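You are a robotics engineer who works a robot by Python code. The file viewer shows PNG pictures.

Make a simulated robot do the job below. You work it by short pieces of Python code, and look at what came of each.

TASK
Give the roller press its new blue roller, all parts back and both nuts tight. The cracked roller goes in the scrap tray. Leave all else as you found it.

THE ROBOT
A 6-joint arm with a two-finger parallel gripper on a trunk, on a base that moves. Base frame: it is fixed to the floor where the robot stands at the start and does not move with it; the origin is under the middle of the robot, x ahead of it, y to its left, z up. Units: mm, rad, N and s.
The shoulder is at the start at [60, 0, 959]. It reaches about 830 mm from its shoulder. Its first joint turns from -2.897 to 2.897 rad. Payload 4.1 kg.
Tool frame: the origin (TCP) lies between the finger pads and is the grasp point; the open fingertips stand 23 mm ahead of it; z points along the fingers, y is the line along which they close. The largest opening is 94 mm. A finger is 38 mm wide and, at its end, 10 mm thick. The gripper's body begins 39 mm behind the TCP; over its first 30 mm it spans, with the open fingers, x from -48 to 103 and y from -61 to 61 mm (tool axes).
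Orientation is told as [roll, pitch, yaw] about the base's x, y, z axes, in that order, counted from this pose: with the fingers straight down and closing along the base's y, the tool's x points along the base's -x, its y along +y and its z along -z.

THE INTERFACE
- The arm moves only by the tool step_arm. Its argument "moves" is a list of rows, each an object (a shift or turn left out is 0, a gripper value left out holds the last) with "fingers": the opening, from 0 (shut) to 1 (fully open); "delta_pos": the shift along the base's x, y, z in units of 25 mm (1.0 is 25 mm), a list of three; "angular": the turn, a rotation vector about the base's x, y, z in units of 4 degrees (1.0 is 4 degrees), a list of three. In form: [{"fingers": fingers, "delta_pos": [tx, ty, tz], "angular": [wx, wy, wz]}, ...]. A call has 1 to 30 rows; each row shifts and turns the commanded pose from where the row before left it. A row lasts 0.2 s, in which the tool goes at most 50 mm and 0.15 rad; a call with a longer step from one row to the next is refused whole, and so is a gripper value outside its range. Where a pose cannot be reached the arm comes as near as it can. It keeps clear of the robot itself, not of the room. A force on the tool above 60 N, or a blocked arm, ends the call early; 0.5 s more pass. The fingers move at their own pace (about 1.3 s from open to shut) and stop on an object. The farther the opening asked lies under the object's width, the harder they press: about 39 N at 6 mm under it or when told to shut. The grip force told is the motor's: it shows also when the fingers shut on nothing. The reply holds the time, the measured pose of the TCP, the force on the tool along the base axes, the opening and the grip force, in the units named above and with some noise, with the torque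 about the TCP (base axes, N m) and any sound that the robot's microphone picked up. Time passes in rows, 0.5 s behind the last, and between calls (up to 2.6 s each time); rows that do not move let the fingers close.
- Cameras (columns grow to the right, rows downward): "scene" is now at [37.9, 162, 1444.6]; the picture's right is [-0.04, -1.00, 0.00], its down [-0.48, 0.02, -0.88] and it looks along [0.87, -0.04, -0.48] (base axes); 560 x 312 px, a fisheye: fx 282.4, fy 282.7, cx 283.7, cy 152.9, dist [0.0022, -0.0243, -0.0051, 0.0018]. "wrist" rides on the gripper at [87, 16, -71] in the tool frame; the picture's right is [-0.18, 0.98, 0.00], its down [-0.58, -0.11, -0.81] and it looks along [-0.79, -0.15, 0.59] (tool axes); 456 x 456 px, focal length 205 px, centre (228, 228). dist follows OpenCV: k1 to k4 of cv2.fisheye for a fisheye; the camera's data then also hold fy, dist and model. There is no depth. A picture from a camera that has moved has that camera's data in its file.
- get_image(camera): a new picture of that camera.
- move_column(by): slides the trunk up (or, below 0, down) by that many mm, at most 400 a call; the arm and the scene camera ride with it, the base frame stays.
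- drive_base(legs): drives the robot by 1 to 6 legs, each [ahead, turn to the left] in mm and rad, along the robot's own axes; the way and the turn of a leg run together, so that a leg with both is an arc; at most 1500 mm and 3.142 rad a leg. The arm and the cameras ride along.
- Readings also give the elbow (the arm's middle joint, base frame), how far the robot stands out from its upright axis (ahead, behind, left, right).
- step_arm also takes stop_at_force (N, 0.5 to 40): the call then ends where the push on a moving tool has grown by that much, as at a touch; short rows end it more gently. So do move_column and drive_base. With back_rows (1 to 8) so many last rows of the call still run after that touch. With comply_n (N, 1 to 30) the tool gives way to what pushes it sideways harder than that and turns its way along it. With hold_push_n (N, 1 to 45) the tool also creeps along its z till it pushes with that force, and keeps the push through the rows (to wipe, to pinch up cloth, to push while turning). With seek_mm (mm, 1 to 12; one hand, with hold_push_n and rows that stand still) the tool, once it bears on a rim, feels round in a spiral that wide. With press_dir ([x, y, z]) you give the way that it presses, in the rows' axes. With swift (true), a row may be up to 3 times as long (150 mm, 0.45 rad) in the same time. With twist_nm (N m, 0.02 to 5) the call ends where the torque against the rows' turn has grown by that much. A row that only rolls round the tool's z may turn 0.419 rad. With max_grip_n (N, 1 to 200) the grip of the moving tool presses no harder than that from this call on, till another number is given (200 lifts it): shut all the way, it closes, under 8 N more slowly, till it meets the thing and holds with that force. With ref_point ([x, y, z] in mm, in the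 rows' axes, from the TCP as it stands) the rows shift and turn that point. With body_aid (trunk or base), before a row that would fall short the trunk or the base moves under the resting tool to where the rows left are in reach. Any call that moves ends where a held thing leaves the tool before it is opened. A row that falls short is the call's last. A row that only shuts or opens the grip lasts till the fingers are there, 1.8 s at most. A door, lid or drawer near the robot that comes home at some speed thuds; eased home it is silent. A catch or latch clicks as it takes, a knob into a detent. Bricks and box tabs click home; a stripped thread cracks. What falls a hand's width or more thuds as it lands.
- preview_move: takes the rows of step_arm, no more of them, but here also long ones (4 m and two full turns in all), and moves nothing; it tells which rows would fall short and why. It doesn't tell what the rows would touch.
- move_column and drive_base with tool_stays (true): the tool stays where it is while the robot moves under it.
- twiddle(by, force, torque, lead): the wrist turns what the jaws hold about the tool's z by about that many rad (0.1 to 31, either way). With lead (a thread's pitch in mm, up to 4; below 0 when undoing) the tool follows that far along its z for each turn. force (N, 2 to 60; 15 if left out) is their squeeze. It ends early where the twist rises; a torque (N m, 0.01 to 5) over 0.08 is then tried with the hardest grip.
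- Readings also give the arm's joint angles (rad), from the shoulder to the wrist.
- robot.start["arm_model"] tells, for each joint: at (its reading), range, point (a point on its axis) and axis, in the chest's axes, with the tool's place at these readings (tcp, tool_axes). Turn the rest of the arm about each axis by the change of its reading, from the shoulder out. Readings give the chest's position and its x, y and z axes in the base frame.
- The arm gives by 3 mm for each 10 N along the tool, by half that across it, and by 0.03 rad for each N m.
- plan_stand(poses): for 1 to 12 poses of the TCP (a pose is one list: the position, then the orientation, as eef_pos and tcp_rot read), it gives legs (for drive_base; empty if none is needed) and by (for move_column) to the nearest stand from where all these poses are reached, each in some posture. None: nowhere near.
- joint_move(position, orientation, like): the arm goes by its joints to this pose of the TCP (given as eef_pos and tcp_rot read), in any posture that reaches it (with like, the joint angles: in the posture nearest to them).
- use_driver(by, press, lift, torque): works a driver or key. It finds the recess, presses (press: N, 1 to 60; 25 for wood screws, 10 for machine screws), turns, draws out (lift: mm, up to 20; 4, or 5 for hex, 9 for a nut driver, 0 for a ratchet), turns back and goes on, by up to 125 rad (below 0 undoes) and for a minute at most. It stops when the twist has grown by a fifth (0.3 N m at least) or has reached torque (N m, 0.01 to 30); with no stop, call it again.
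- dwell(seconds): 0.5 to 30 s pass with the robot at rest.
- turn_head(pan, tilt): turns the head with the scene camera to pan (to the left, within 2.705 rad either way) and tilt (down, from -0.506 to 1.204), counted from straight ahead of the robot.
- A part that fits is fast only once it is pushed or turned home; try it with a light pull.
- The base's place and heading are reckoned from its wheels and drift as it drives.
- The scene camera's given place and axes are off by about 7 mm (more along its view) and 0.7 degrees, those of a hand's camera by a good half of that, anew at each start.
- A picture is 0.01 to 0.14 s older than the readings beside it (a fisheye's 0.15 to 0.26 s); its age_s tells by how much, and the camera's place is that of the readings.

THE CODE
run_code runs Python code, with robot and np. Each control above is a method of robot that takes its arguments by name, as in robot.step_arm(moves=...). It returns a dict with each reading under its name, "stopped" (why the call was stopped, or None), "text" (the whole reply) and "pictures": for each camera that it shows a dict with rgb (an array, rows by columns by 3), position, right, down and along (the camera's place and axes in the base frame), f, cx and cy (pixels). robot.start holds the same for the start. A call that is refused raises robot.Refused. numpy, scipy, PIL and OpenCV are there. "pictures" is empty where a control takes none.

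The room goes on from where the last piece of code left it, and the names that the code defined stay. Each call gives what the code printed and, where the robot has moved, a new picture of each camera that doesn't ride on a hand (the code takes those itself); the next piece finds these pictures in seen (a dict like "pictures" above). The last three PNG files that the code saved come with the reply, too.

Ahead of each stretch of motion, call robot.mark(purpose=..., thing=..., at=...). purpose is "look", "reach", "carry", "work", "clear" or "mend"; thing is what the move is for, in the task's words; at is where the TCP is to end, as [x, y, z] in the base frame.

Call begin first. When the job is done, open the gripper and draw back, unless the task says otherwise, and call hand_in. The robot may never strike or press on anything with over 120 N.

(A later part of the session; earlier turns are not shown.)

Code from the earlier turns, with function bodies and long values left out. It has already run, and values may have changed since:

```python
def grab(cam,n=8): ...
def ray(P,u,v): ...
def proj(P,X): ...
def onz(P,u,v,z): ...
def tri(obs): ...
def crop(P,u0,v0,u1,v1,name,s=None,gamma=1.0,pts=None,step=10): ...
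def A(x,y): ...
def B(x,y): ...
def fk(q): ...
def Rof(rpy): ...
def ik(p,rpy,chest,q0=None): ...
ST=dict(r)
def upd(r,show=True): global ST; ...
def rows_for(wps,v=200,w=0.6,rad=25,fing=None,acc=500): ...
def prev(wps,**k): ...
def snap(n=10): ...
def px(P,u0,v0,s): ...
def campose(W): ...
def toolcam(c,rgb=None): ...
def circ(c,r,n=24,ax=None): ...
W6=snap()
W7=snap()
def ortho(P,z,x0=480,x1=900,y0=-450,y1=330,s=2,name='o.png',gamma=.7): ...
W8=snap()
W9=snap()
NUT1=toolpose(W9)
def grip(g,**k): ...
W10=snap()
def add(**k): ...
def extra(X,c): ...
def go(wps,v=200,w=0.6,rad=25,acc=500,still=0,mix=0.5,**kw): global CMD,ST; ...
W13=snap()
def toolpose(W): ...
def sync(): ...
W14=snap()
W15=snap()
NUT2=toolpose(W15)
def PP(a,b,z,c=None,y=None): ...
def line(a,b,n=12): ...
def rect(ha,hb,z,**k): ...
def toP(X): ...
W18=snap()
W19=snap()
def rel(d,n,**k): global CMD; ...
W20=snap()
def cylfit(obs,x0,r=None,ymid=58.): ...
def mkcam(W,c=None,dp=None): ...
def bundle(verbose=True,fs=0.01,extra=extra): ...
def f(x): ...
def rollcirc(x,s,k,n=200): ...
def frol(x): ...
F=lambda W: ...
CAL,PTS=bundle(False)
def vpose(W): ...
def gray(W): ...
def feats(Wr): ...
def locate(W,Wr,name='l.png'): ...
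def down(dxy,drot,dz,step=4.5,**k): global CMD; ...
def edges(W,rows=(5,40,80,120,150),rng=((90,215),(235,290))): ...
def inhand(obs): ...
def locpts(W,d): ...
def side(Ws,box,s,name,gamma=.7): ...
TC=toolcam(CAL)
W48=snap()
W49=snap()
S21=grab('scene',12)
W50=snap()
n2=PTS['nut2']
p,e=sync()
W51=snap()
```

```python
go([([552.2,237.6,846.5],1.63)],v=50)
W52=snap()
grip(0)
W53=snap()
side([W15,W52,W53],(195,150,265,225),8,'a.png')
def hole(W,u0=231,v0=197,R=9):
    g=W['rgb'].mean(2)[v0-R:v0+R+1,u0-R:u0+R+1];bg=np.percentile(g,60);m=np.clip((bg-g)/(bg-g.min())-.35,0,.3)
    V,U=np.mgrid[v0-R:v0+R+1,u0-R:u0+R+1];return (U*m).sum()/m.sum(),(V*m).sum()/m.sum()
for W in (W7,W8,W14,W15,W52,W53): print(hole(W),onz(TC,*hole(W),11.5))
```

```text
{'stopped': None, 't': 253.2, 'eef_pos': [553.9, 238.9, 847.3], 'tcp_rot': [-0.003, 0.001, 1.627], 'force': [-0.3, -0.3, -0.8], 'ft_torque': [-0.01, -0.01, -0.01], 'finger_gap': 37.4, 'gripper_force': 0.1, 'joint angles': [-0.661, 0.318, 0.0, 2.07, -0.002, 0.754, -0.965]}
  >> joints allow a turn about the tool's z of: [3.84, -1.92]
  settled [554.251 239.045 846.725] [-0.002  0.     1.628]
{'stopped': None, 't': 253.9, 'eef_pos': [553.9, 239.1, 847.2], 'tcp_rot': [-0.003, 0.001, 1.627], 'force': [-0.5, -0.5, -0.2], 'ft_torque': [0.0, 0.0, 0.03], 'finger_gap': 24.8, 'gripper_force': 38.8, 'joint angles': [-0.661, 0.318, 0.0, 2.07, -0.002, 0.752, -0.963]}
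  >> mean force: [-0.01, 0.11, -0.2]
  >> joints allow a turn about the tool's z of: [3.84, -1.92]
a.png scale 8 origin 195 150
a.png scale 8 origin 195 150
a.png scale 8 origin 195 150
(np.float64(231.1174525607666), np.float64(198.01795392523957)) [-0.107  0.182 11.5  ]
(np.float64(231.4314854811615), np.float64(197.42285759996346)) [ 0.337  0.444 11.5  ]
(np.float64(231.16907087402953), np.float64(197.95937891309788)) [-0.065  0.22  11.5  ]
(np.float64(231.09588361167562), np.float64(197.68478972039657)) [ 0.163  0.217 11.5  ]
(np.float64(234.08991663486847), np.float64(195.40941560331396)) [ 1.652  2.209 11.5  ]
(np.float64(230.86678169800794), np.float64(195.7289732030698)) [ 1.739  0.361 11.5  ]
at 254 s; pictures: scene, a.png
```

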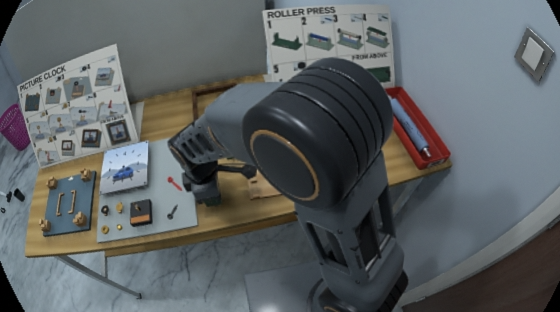

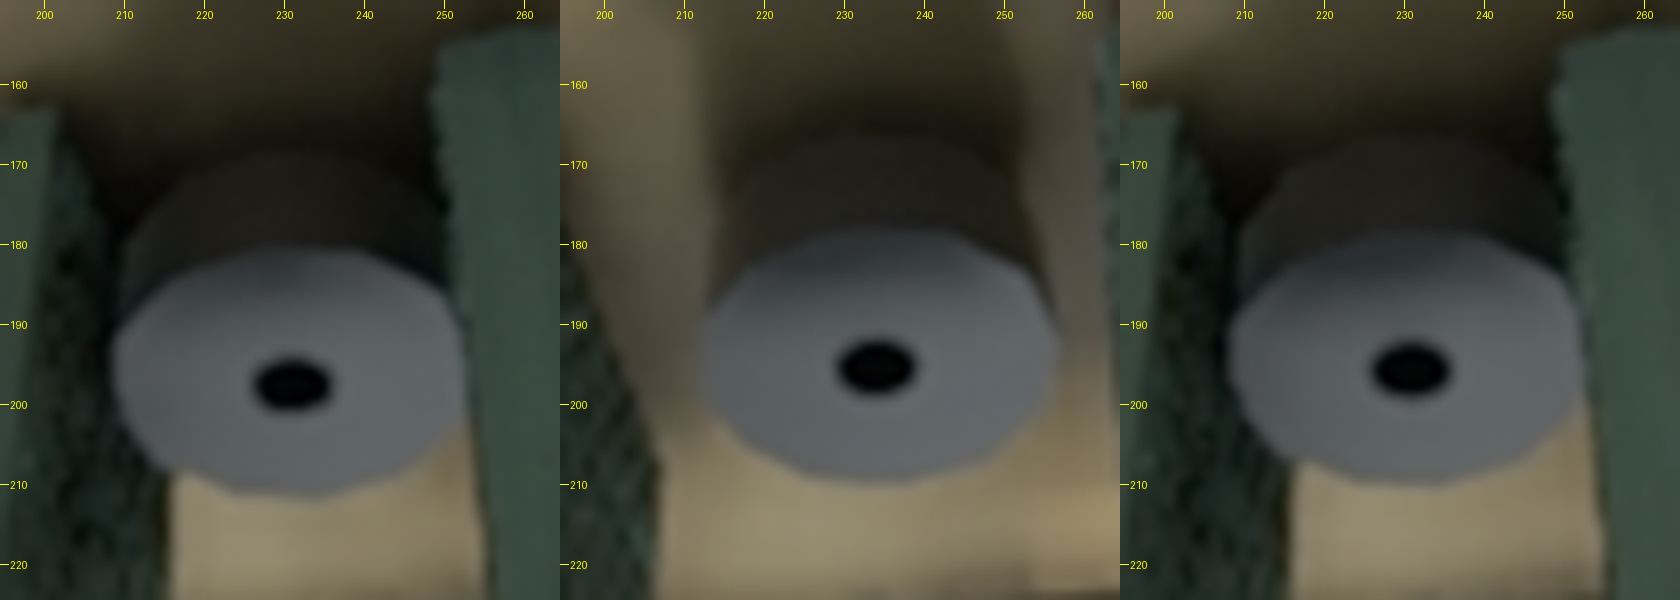

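```python
SL=PTS['studL'];print(SL)
T=SL-Rof([0,0,1.63])@[1.2,0.3,0]
robot.mark(purpose='carry',thing='left nut',at=[T[0],T[1],952])
go([([554,239,998],1.63),([T[0],T[1],1003],1.63),([T[0],T[1],976],1.63)],v=200,rad=25)
W54=snap()
crop(mkcam(W54),0,0,456,300,'a.png',s=3,gamma=.7,step=20,pts=[PTS[k] for k in PTS])
crop(mkcam(W54),200,130,262,205,'b.png',s=14,gamma=.6,step=5,pts=circ([SL[0],SL[1],921.8],3,12)+circ(SL,3,12))
```

```text
[698.631 172.227 939.657]
{'stopped': None, 't': 256.5, 'eef_pos': [700.0, 172.2, 976.4], 'tcp_rot': [-0.004, 0.0, 1.631], 'force': [-0.1, -0.1, 0.0], 'ft_torque': [-0.04, 0.03, 0.02], 'finger_gap': 24.8, 'gripper_force': 39.1, 'joint angles': [-0.365, 0.403, 0.0, 1.51, -0.002, 1.227, -1.262]}
  >> joints allow a turn about the tool's z of: [4.189, -1.745]
  settled [700.609 172.68  976.152] [-0.003  0.     1.631]
a.png scale 3 origin 0 0
b.png scale 14 origin 200 130
at 257 s; pictures: scene, a.png, b.png
```

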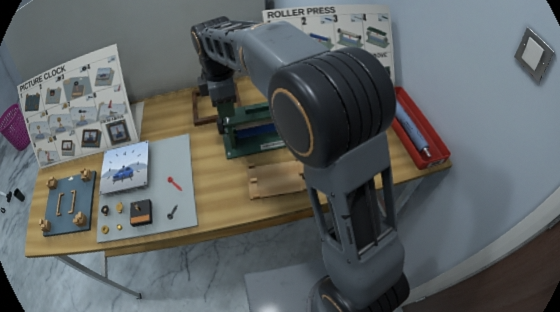

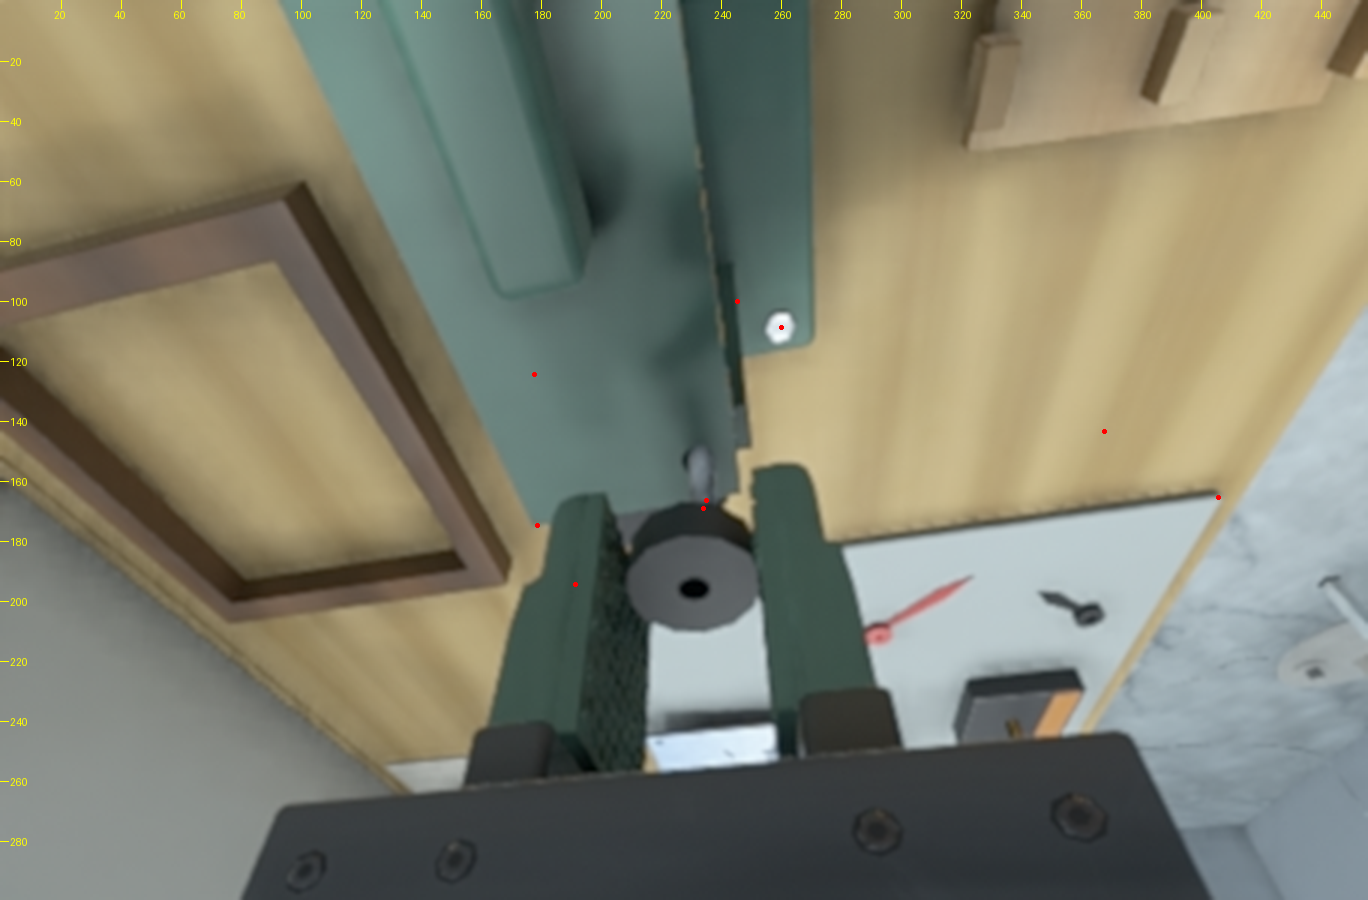

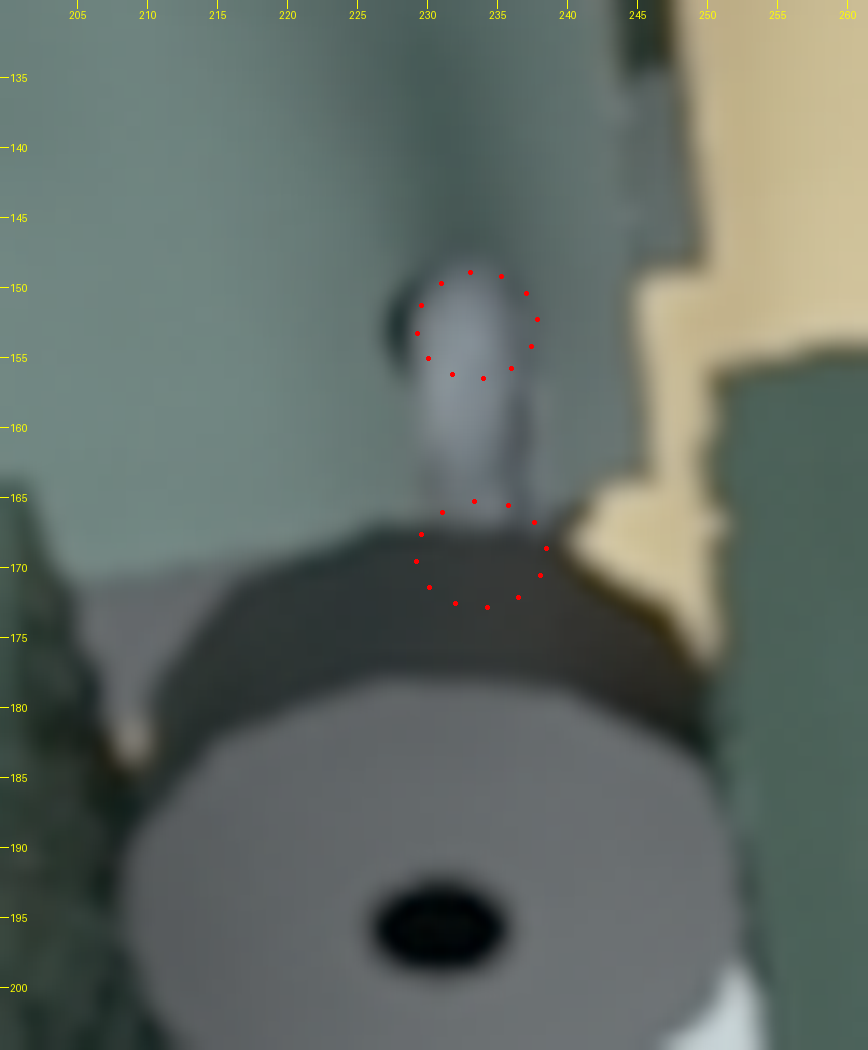

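```python
down([-1.2,0.1],[0,0,0],-8,step=3,stop_at_force=3)
W55=snap()
crop(mkcam(W55),0,0,456,300,'a.png',s=3,gamma=.7,step=20,pts=[PTS[k] for k in PTS])
crop(mkcam(W55),200,130,262,205,'b.png',s=14,gamma=.6,step=5,pts=circ([SL[0],SL[1],921.8],3,12)+circ(SL,3,12));print(vpose(W55))
```

```text
{'stopped': None, 't': 257.5, 'eef_pos': [697.8, 172.6, 967.9], 'tcp_rot': [-0.001, -0.001, 1.628], 'force': [1.3, 0.0, -0.8], 'ft_torque': [-0.01, -0.02, 0.03], 'finger_gap': 24.8, 'gripper_force': 38.9, 'joint angles': [-0.368, 0.403, 0.0, 1.534, -0.002, 1.203, -1.258]}
  >> joints allow a turn about the tool's z of: [4.189, -1.745]
a.png scale 3 origin 0 0
b.png scale 14 origin 200 130
(array([697.968, 173.36 , 968.045]), array([-0.001, -0.   ,  1.629]))
at 258 s; pictures: scene, a.png, b.png
```

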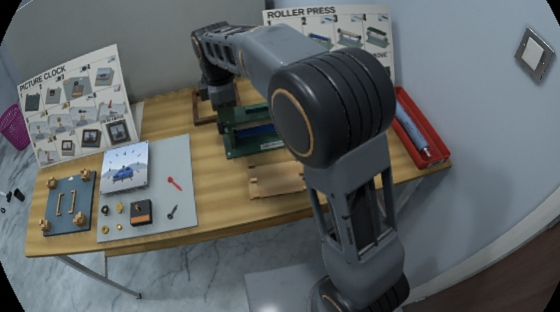

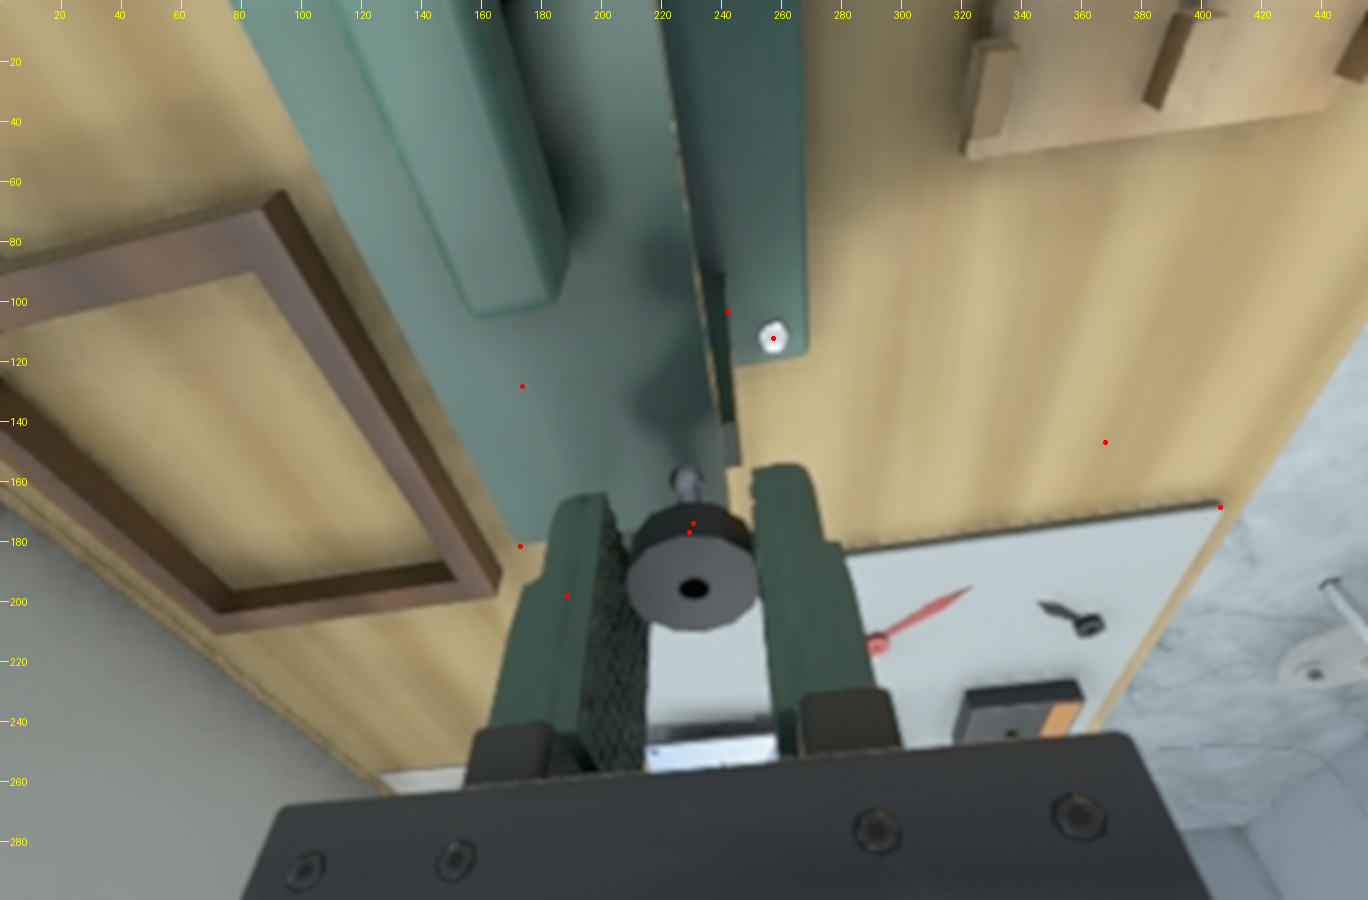

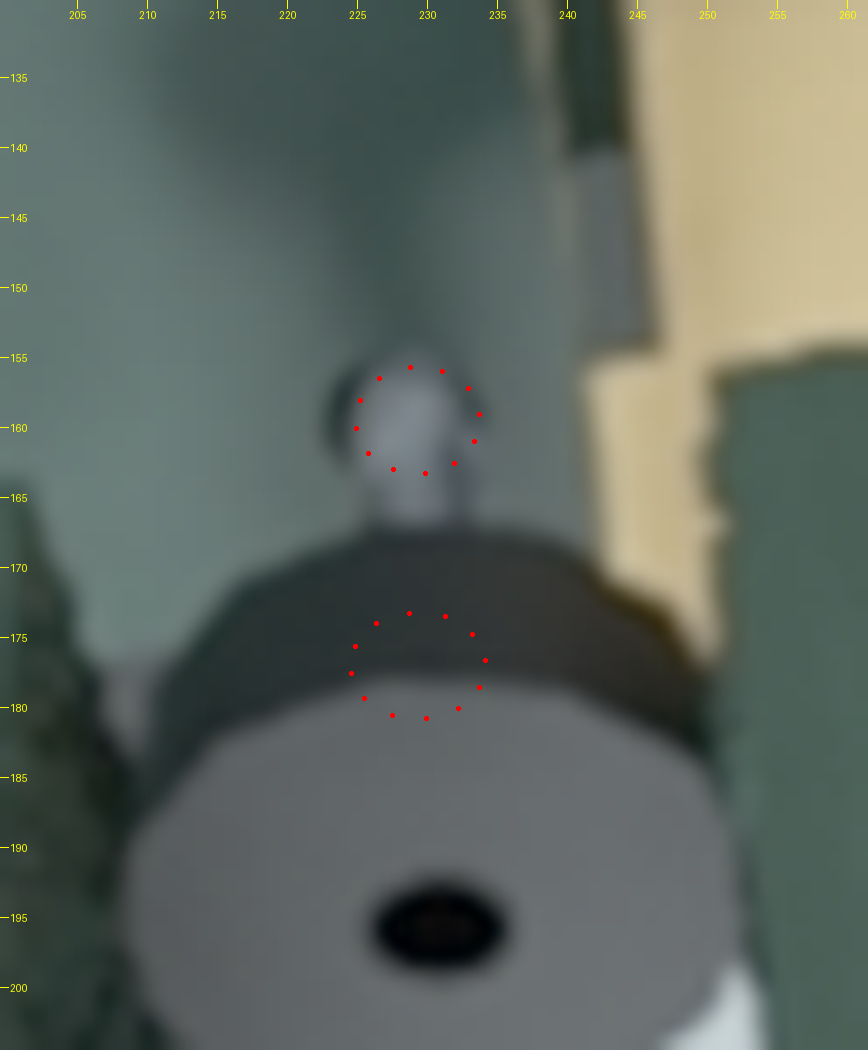

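```python
down([0.3,0],[0,0,0],-18,step=1.8,stop_at_force=4)
W56=snap();print(vpose(W56),hole(W56))
crop(mkcam(W56),200,140,262,215,'b.png',s=14,gamma=.6,step=5,pts=circ([SL[0],SL[1],921.8],3,12)+circ(SL,3,12))
```

```text
{'stopped': "stopped in row 10: the force on the tool changed by as much as was asked; the commanded pose now lies on the row's line, as far along as the tool got", 't': 260.1, 'eef_pos': [697.4, 172.6, 952.2], 'tcp_rot': [0.0, 0.001, 1.631], 'force': [0.0, -0.3, 1.1], 'ft_torque': [0.01, 0.0, -0.02], 'finger_gap': 24.8, 'gripper_force': 39.5, 'joint angles': [-0.367, 0.417, 0.0, 1.56, 0.0, 1.162, -1.26]}
  >> joints allow a turn about the tool's z of: [4.189, -1.745]
  >> stopped in row 10: the force on the tool changed by as much as was asked; the commanded pose now lies on the row's line, as far along as the tool got
(array([698.14 , 172.398, 953.092]), array([-0.001,  0.001,  1.63 ])) (np.float64(230.28996156214828), np.float64(197.93391237868718))
b.png scale 14 origin 200 140
at 260 s; pictures: scene, b.png
```

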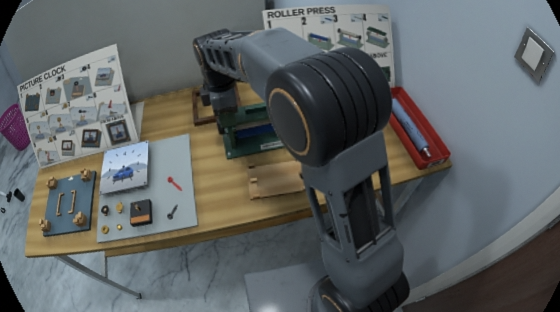

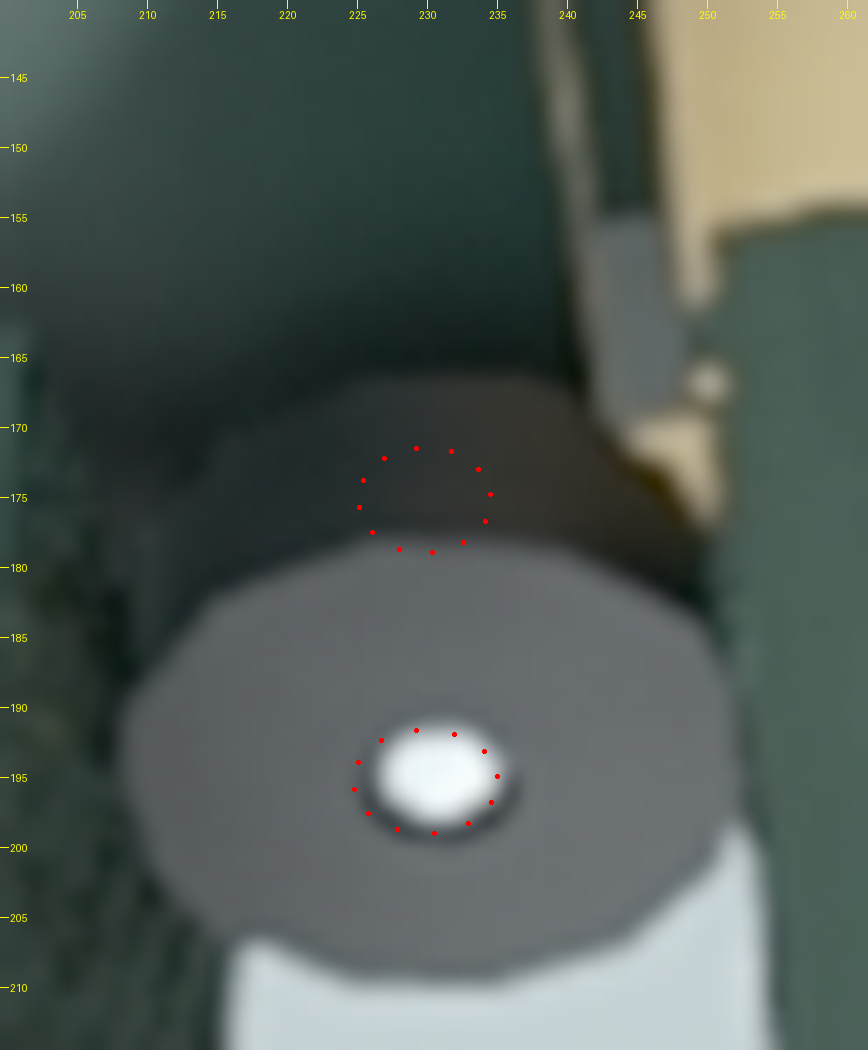

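```python
robot.mark(purpose='work',thing='left nut',at=[698.6,172.2,947.5])
r=upd(robot.twiddle(by=31,force=15,torque=0.5,lead=1.0));print(sync());CMD=None
W57=snap()
crop(W57,0,0,456,300,'a.png',s=3,gamma=.7,step=20)
side([W13,W57],(195,150,265,225),10,'b.png',gamma=.55)
```

```text
{'stopped': None, 't': 317.3, 'eef_pos': [698.7, 171.7, 947.3], 'tcp_rot': [-0.002, 0.001, -2.229], 'force': [0.1, -0.3, -0.1], 'ft_torque': [0.0, -0.02, -0.01], 'finger_gap': 39.8, 'gripper_force': 0.2, 'joint angles': [-0.363, 0.424, 0.0, 1.569, 0.002, 1.148, 2.592]}
  >> mean force: [-0.16, -0.17, 0.07]
  >> fingers rolled: 25.831
  >> strokes: 9
(array([698.765, 172.267, 947.254]), array([-0.001,  0.001, -2.228]))
a.png scale 3 origin 0 0
b.png scale 10 origin 195 150
b.png scale 10 origin 195 150
at 317 s; pictures: scene, a.png, b.png
```

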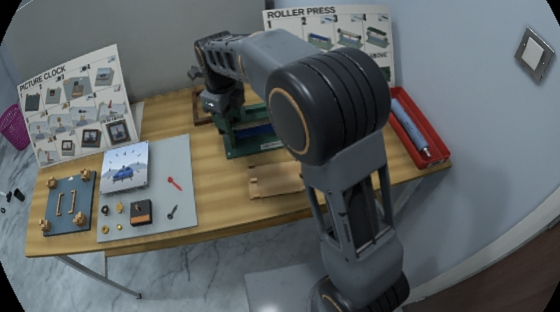

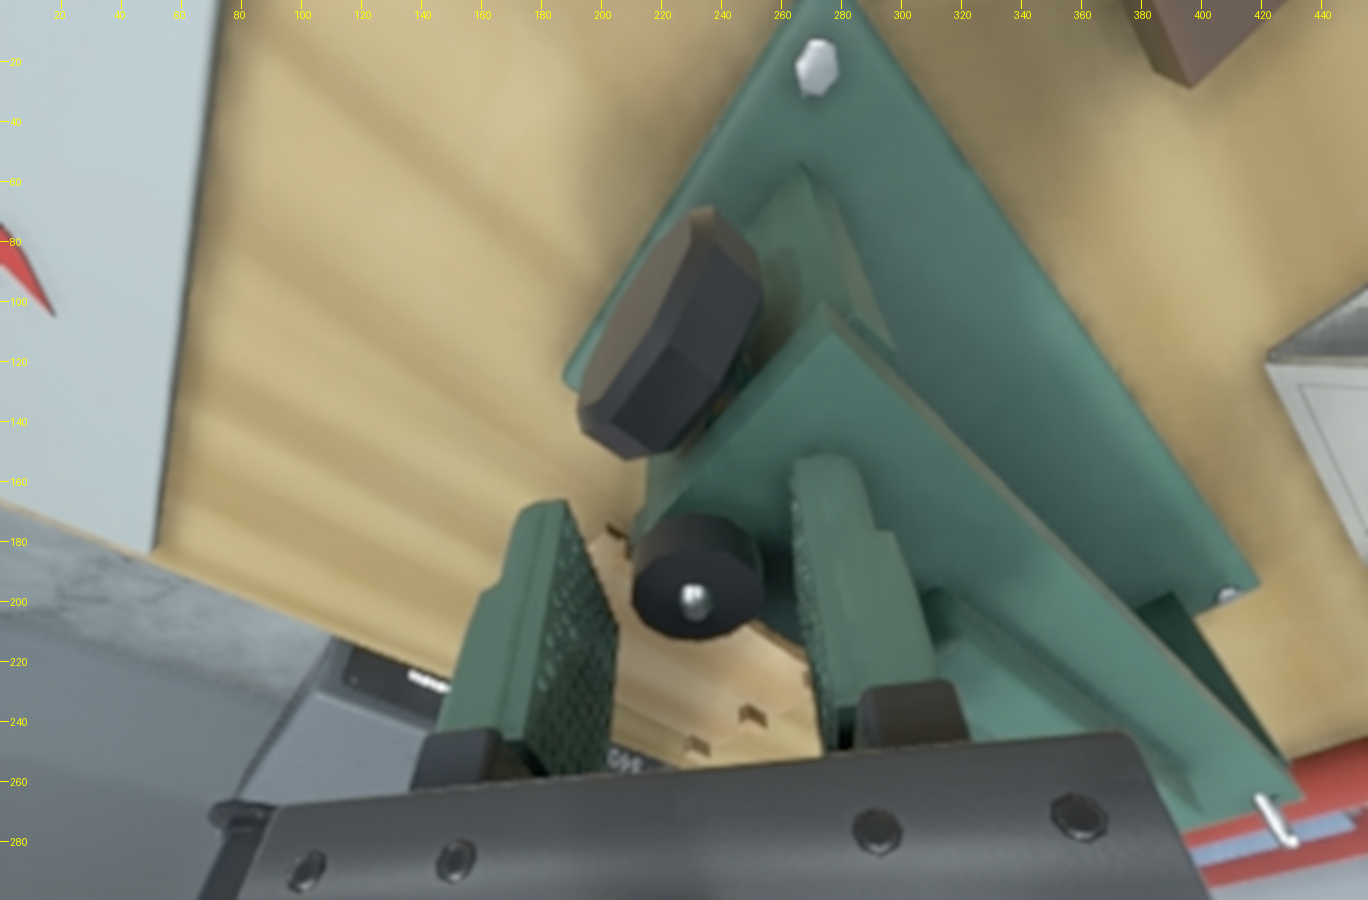

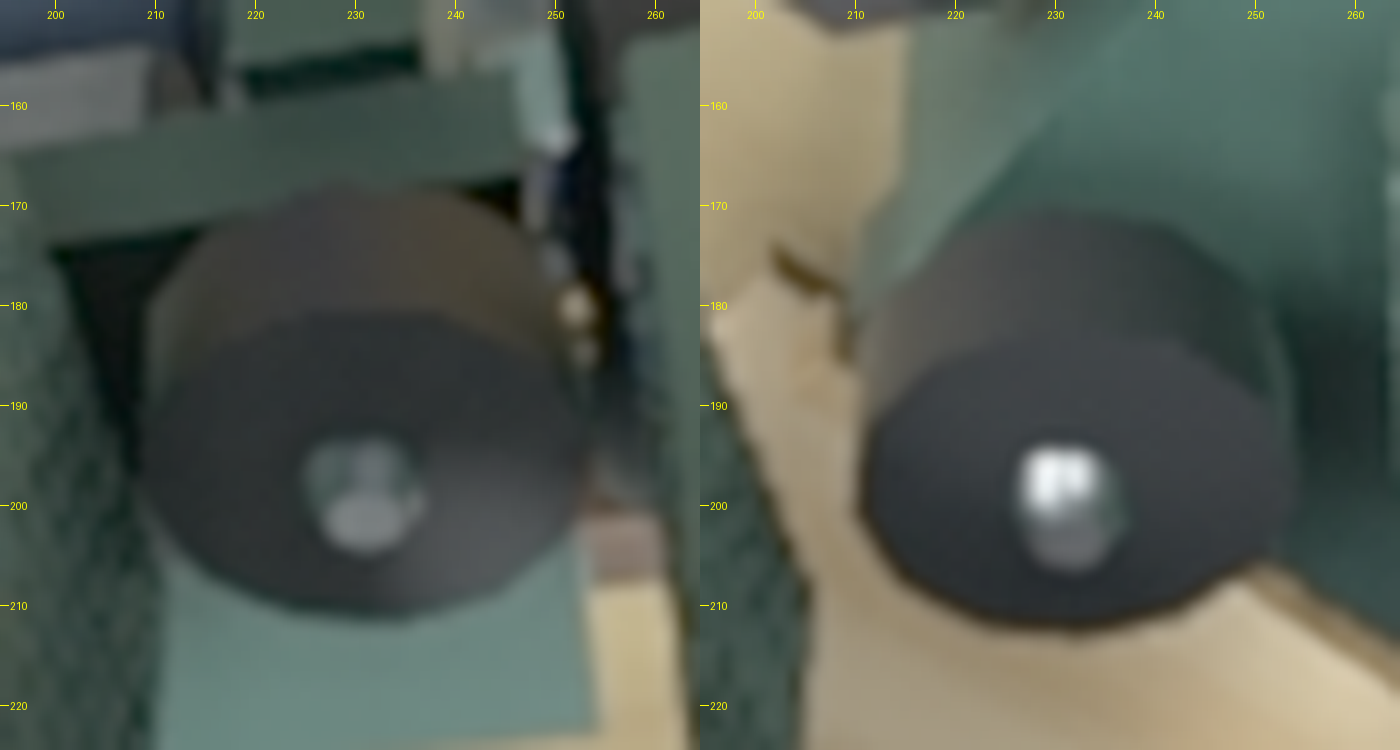

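```python
r=upd(robot.twiddle(by=6,force=15,torque=0.5,lead=1.0));print(sync());CMD=None
W58=snap()
crop(W58,0,0,456,300,'a.png',s=3,gamma=.7,step=20)
side([W13,W58],(195,150,265,225),10,'b.png',gamma=.55)
```

```text
{'stopped': 'the twist at the wrist rose to the torque asked for', 't': 345.4, 'eef_pos': [696.4, 170.6, 945.1], 'tcp_rot': [-0.004, 0.005, 0.543], 'force': [-0.4, -1.3, 1.1], 'ft_torque': [-0.02, 0.01, 0.01], 'finger_gap': 37.3, 'gripper_force': 0.0, 'joint angles': [-0.367, 0.424, 0.0, 1.573, -0.005, 1.148, -0.173]}
  >> mean force: [-0.13, 0.08, -0.03]
  >> fingers rolled: 3.403
  >> strokes: 5
  >> stopped: the twist at the wrist rose to the torque asked for
(array([696.756, 170.923, 945.018]), array([-0.004,  0.006,  0.542]))
a.png scale 3 origin 0 0
b.png scale 10 origin 195 150
b.png scale 10 origin 195 150
at 345 s; pictures: scene, a.png, b.png
```

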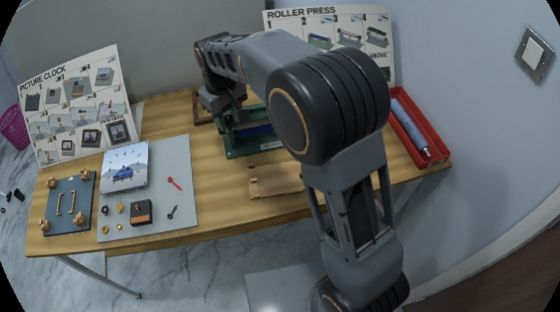

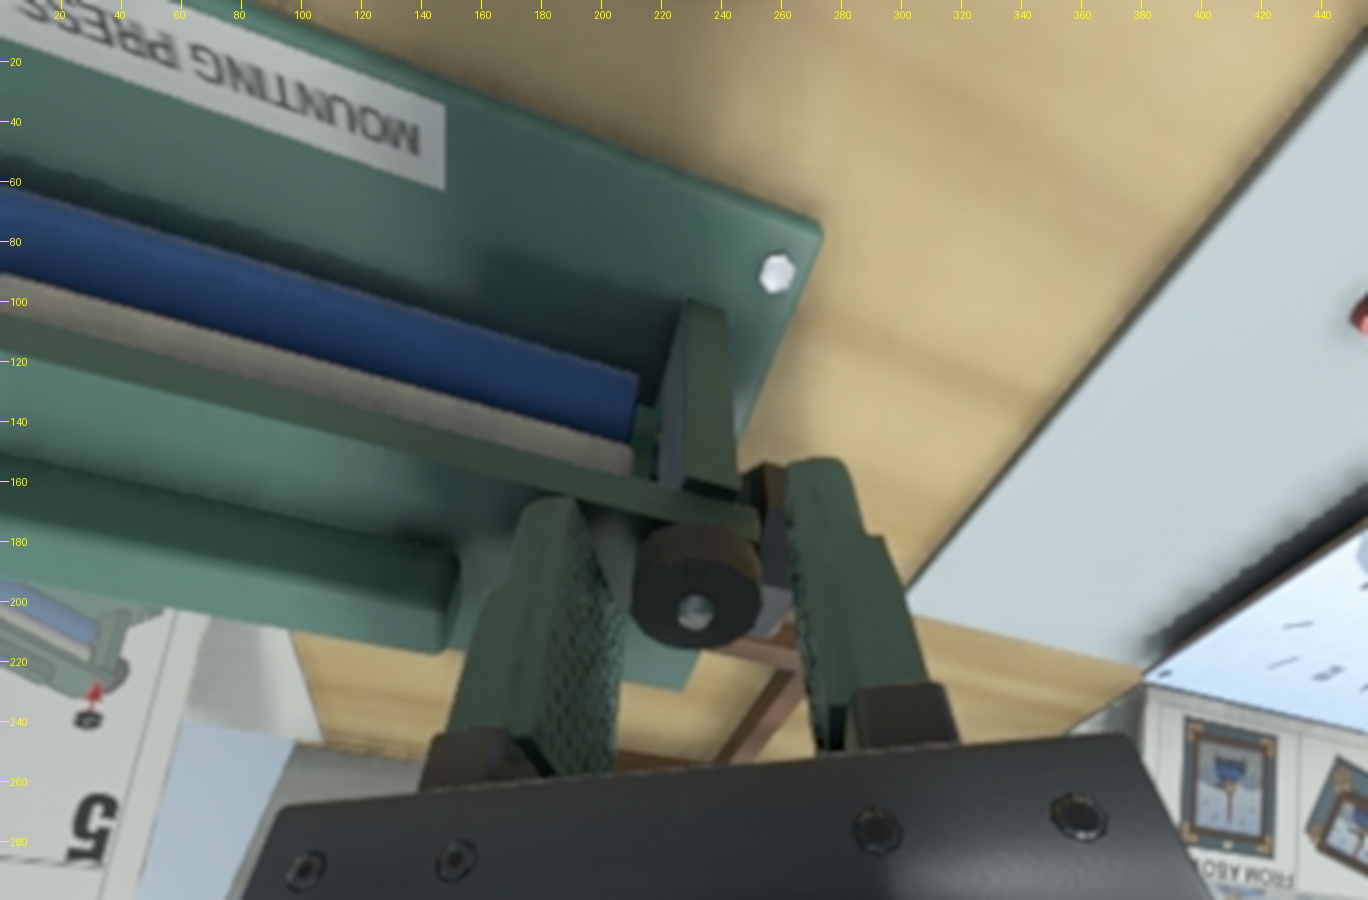

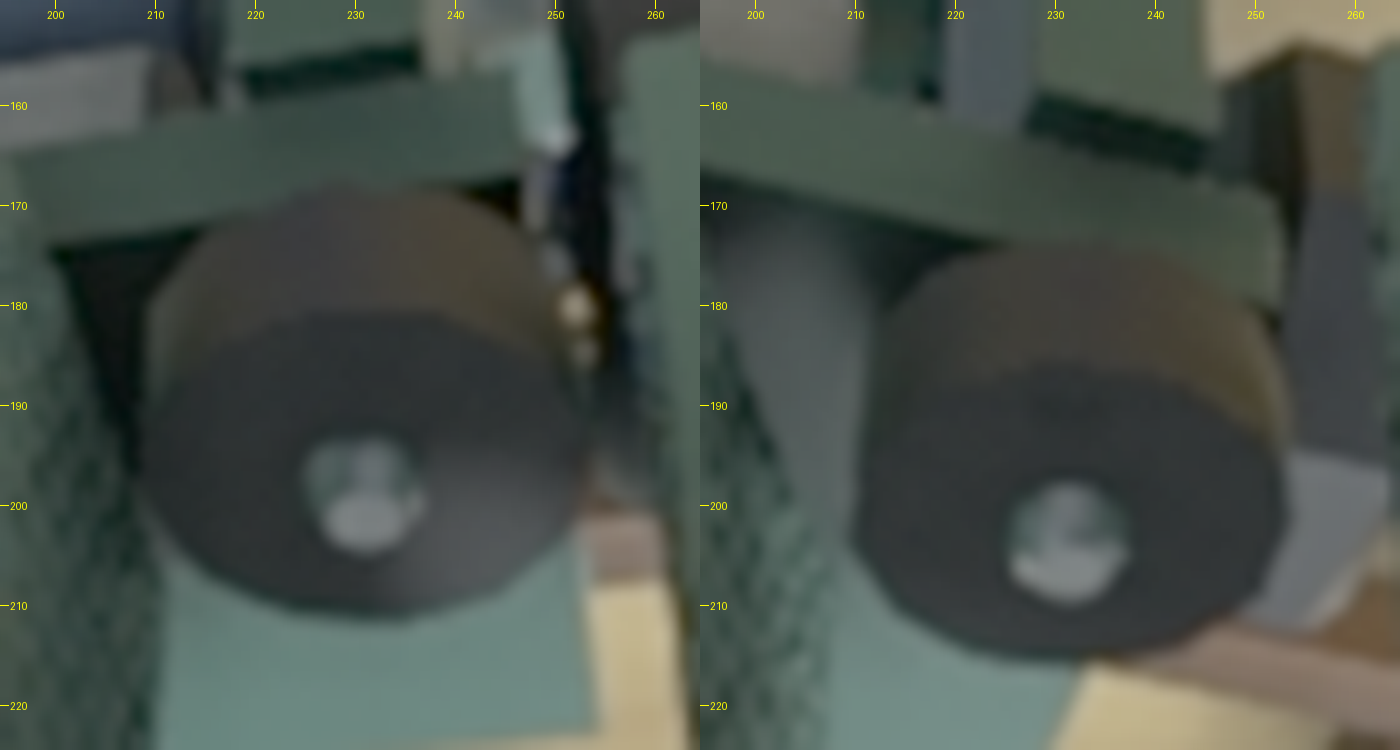

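```python
n1=PTS['nut1'];print(n1,NUT1,vpose(W10))
robot.mark(purpose='reach',thing='right nut',at=[618.7,-100.9,846.5])
p,e=sync()
go([([p[0],p[1],1000],e),([618.7,-100.9,990],0.1,37),([618.7,-100.9,874],0.1)],v=220,rad=28)
W59=snap()
crop(mkcam(W59),160,110,310,250,'a.png',s=7,gamma=.7,step=5,pts=circ(n1,12.3))
h=hole(W59,*np.round(proj(mkcam(W59),n1)[0]).astype(int));print(h,onz(mkcam(W59),*h,n1[2]),vpose(W59))
```

```text
[ 618.756 -100.789  834.35 ] (array([ 618.433, -100.918,  845.907]), array([0.005, 0.   , 0.104])) (array([ 618.569, -100.978,  846.178]), array([0.004, 0.   , 0.105]))
{'stopped': None, 't': 348.4, 'eef_pos': [619.8, -100.6, 874.6], 'tcp_rot': [0.003, 0.003, 0.103], 'force': [0.2, -0.6, 0.7], 'ft_torque': [-0.01, 0.02, 0.0], 'finger_gap': 37.3, 'gripper_force': 0.2, 'joint angles': [0.262, 0.251, 0.0, 2.059, 0.003, 0.834, -0.365]}
  >> joints allow a turn about the tool's z of: [3.316, -2.618]
  settled [ 619.11  -100.12   874.461] [0.003 0.003 0.102]
a.png scale 7 origin 160 110
(np.float64(229.16732564396506), np.float64(166.2154621809419)) [ 618.369 -100.722  834.35 ] (array([618.937, -99.999, 874.426]), array([0.003, 0.003, 0.102]))
at 348 s; pictures: scene, a.png
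```

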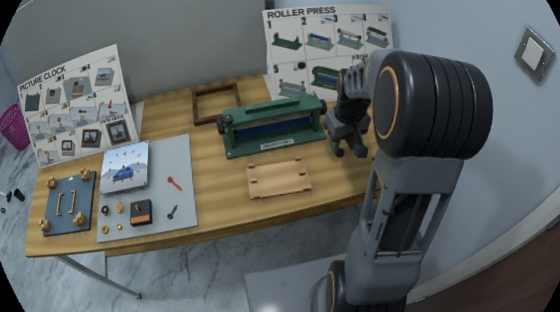

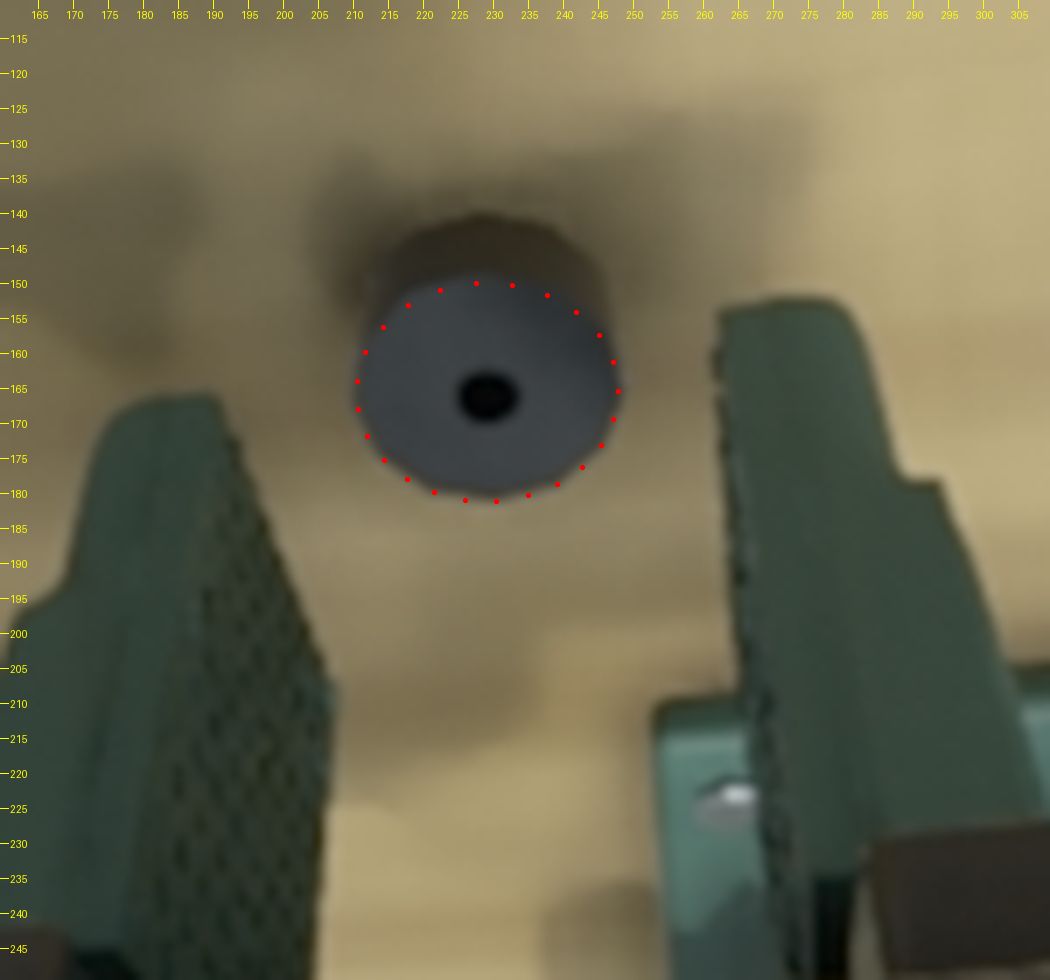

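```python
go([([618.3,-100.9,846.6],0.1)],v=50)
grip(0)
W60=snap();print(vpose(W60),hole(W60),onz(TC,*hole(W60),12))
side([W9,W60],(195,150,265,225),8,'a.png')
SR=PP(-0.35+18.3,0.2-115.2,939.6);print(SR,PTS['nutR'],vpose(W7),vpose(W6))
```

```text
{'stopped': None, 't': 349.6, 'eef_pos': [618.2, -101.1, 847.1], 'tcp_rot': [0.0, -0.005, 0.095], 'force': [0.2, -0.5, -0.3], 'ft_torque': [-0.02, 0.01, 0.01], 'finger_gap': 37.3, 'gripper_force': 0.1, 'joint angles': [0.265, 0.305, 0.0, 2.087, 0.003, 0.744, -0.36]}
  >> joints allow a turn about the tool's z of: [3.316, -2.618]
  settled [ 618.544 -100.521  847.202] [ 0.001 -0.006  0.094]
{'stopped': None, 't': 350.4, 'eef_pos': [618.2, -101.1, 847.1], 'tcp_rot': [0.0, -0.005, 0.094], 'force': [0.1, 1.0, 0.9], 'ft_torque': [-0.04, 0.01, 0.05], 'finger_gap': 24.8, 'gripper_force': 39.5, 'joint angles': [0.265, 0.305, 0.0, 2.087, 0.003, 0.744, -0.36]}
  >> mean force: [-0.09, -0.09, -0.06]
  >> joints allow a turn about the tool's z of: [3.316, -2.618]
(array([ 618.584, -100.377,  847.233]), array([ 0.001, -0.006,  0.094])) (np.float64(231.4608236383106), np.float64(196.67664301141622)) [ 0.432  0.481 12.   ]
a.png scale 8 origin 195 150
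a.png scale 8 origin 195 150
[748.343 -55.654 939.6  ] [747.811 -55.361 935.287] (array([747.567, -54.824, 956.077]), array([0.004, 0.002, 2.554])) (array([747.869, -55.783, 949.454]), array([-0.006,  0.008,  0.102]))
at 350 s; pictures: scene, a.png
```

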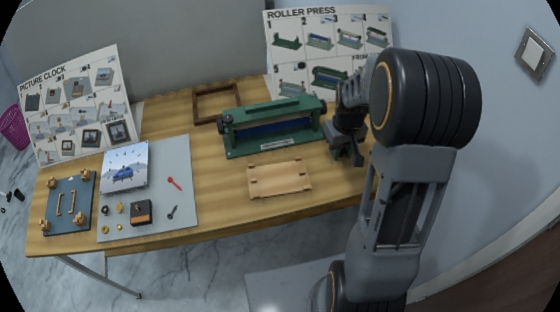

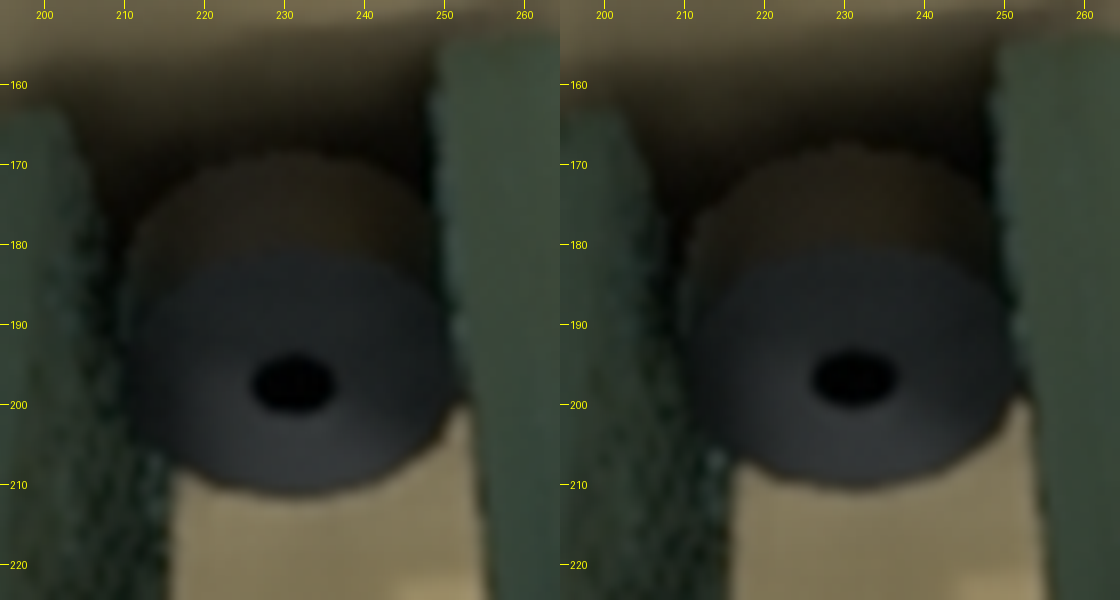

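```python
SR=np.array([748.1,-55.5,939.6])
T=SR-Rof([0,0,.1])@[-0.1,0.4,0]
robot.mark(purpose='carry',thing='right nut',at=[T[0],T[1],953])
go([([618.5,-100.7,998],0.1),([T[0]-0.6,T[1],1002],0.1),([T[0]-0.6,T[1],973],0.1)],v=200,rad=25)
W61=snap();print(vpose(W61),T)
crop(mkcam(W61),0,0,456,300,'a.png',s=3,gamma=.7,step=20,pts=[PTS[k] for k in PTS])
crop(mkcam(W61),200,130,262,205,'b.png',s=14,gamma=.6,step=5,pts=circ([SR[0],SR[1],921.5],3,12)+circ(SR,3,12))
```

```text
{'stopped': None, 't': 352.9, 'eef_pos': [749.0, -54.3, 973.3], 'tcp_rot': [-0.006, 0.001, 0.102], 'force': [-0.7, 0.0, 0.7], 'ft_torque': [-0.01, 0.02, -0.01], 'finger_gap': 24.8, 'gripper_force': 39.1, 'joint angles': [0.106, 0.469, 0.0, 1.417, -0.007, 1.257, -0.206]}
  >> joints allow a turn about the tool's z of: [3.142, -2.793]
  settled [748.527 -54.802 973.576] [-0.006  0.001  0.102]
(array([748.409, -54.927, 973.645]), array([-0.006,  0.001,  0.102])) [748.04  -55.908 939.6  ]
a.png scale 3 origin 0 0
b.png scale 14 origin 200 130
at 353 s; pictures: scene, a.png, b.png
```

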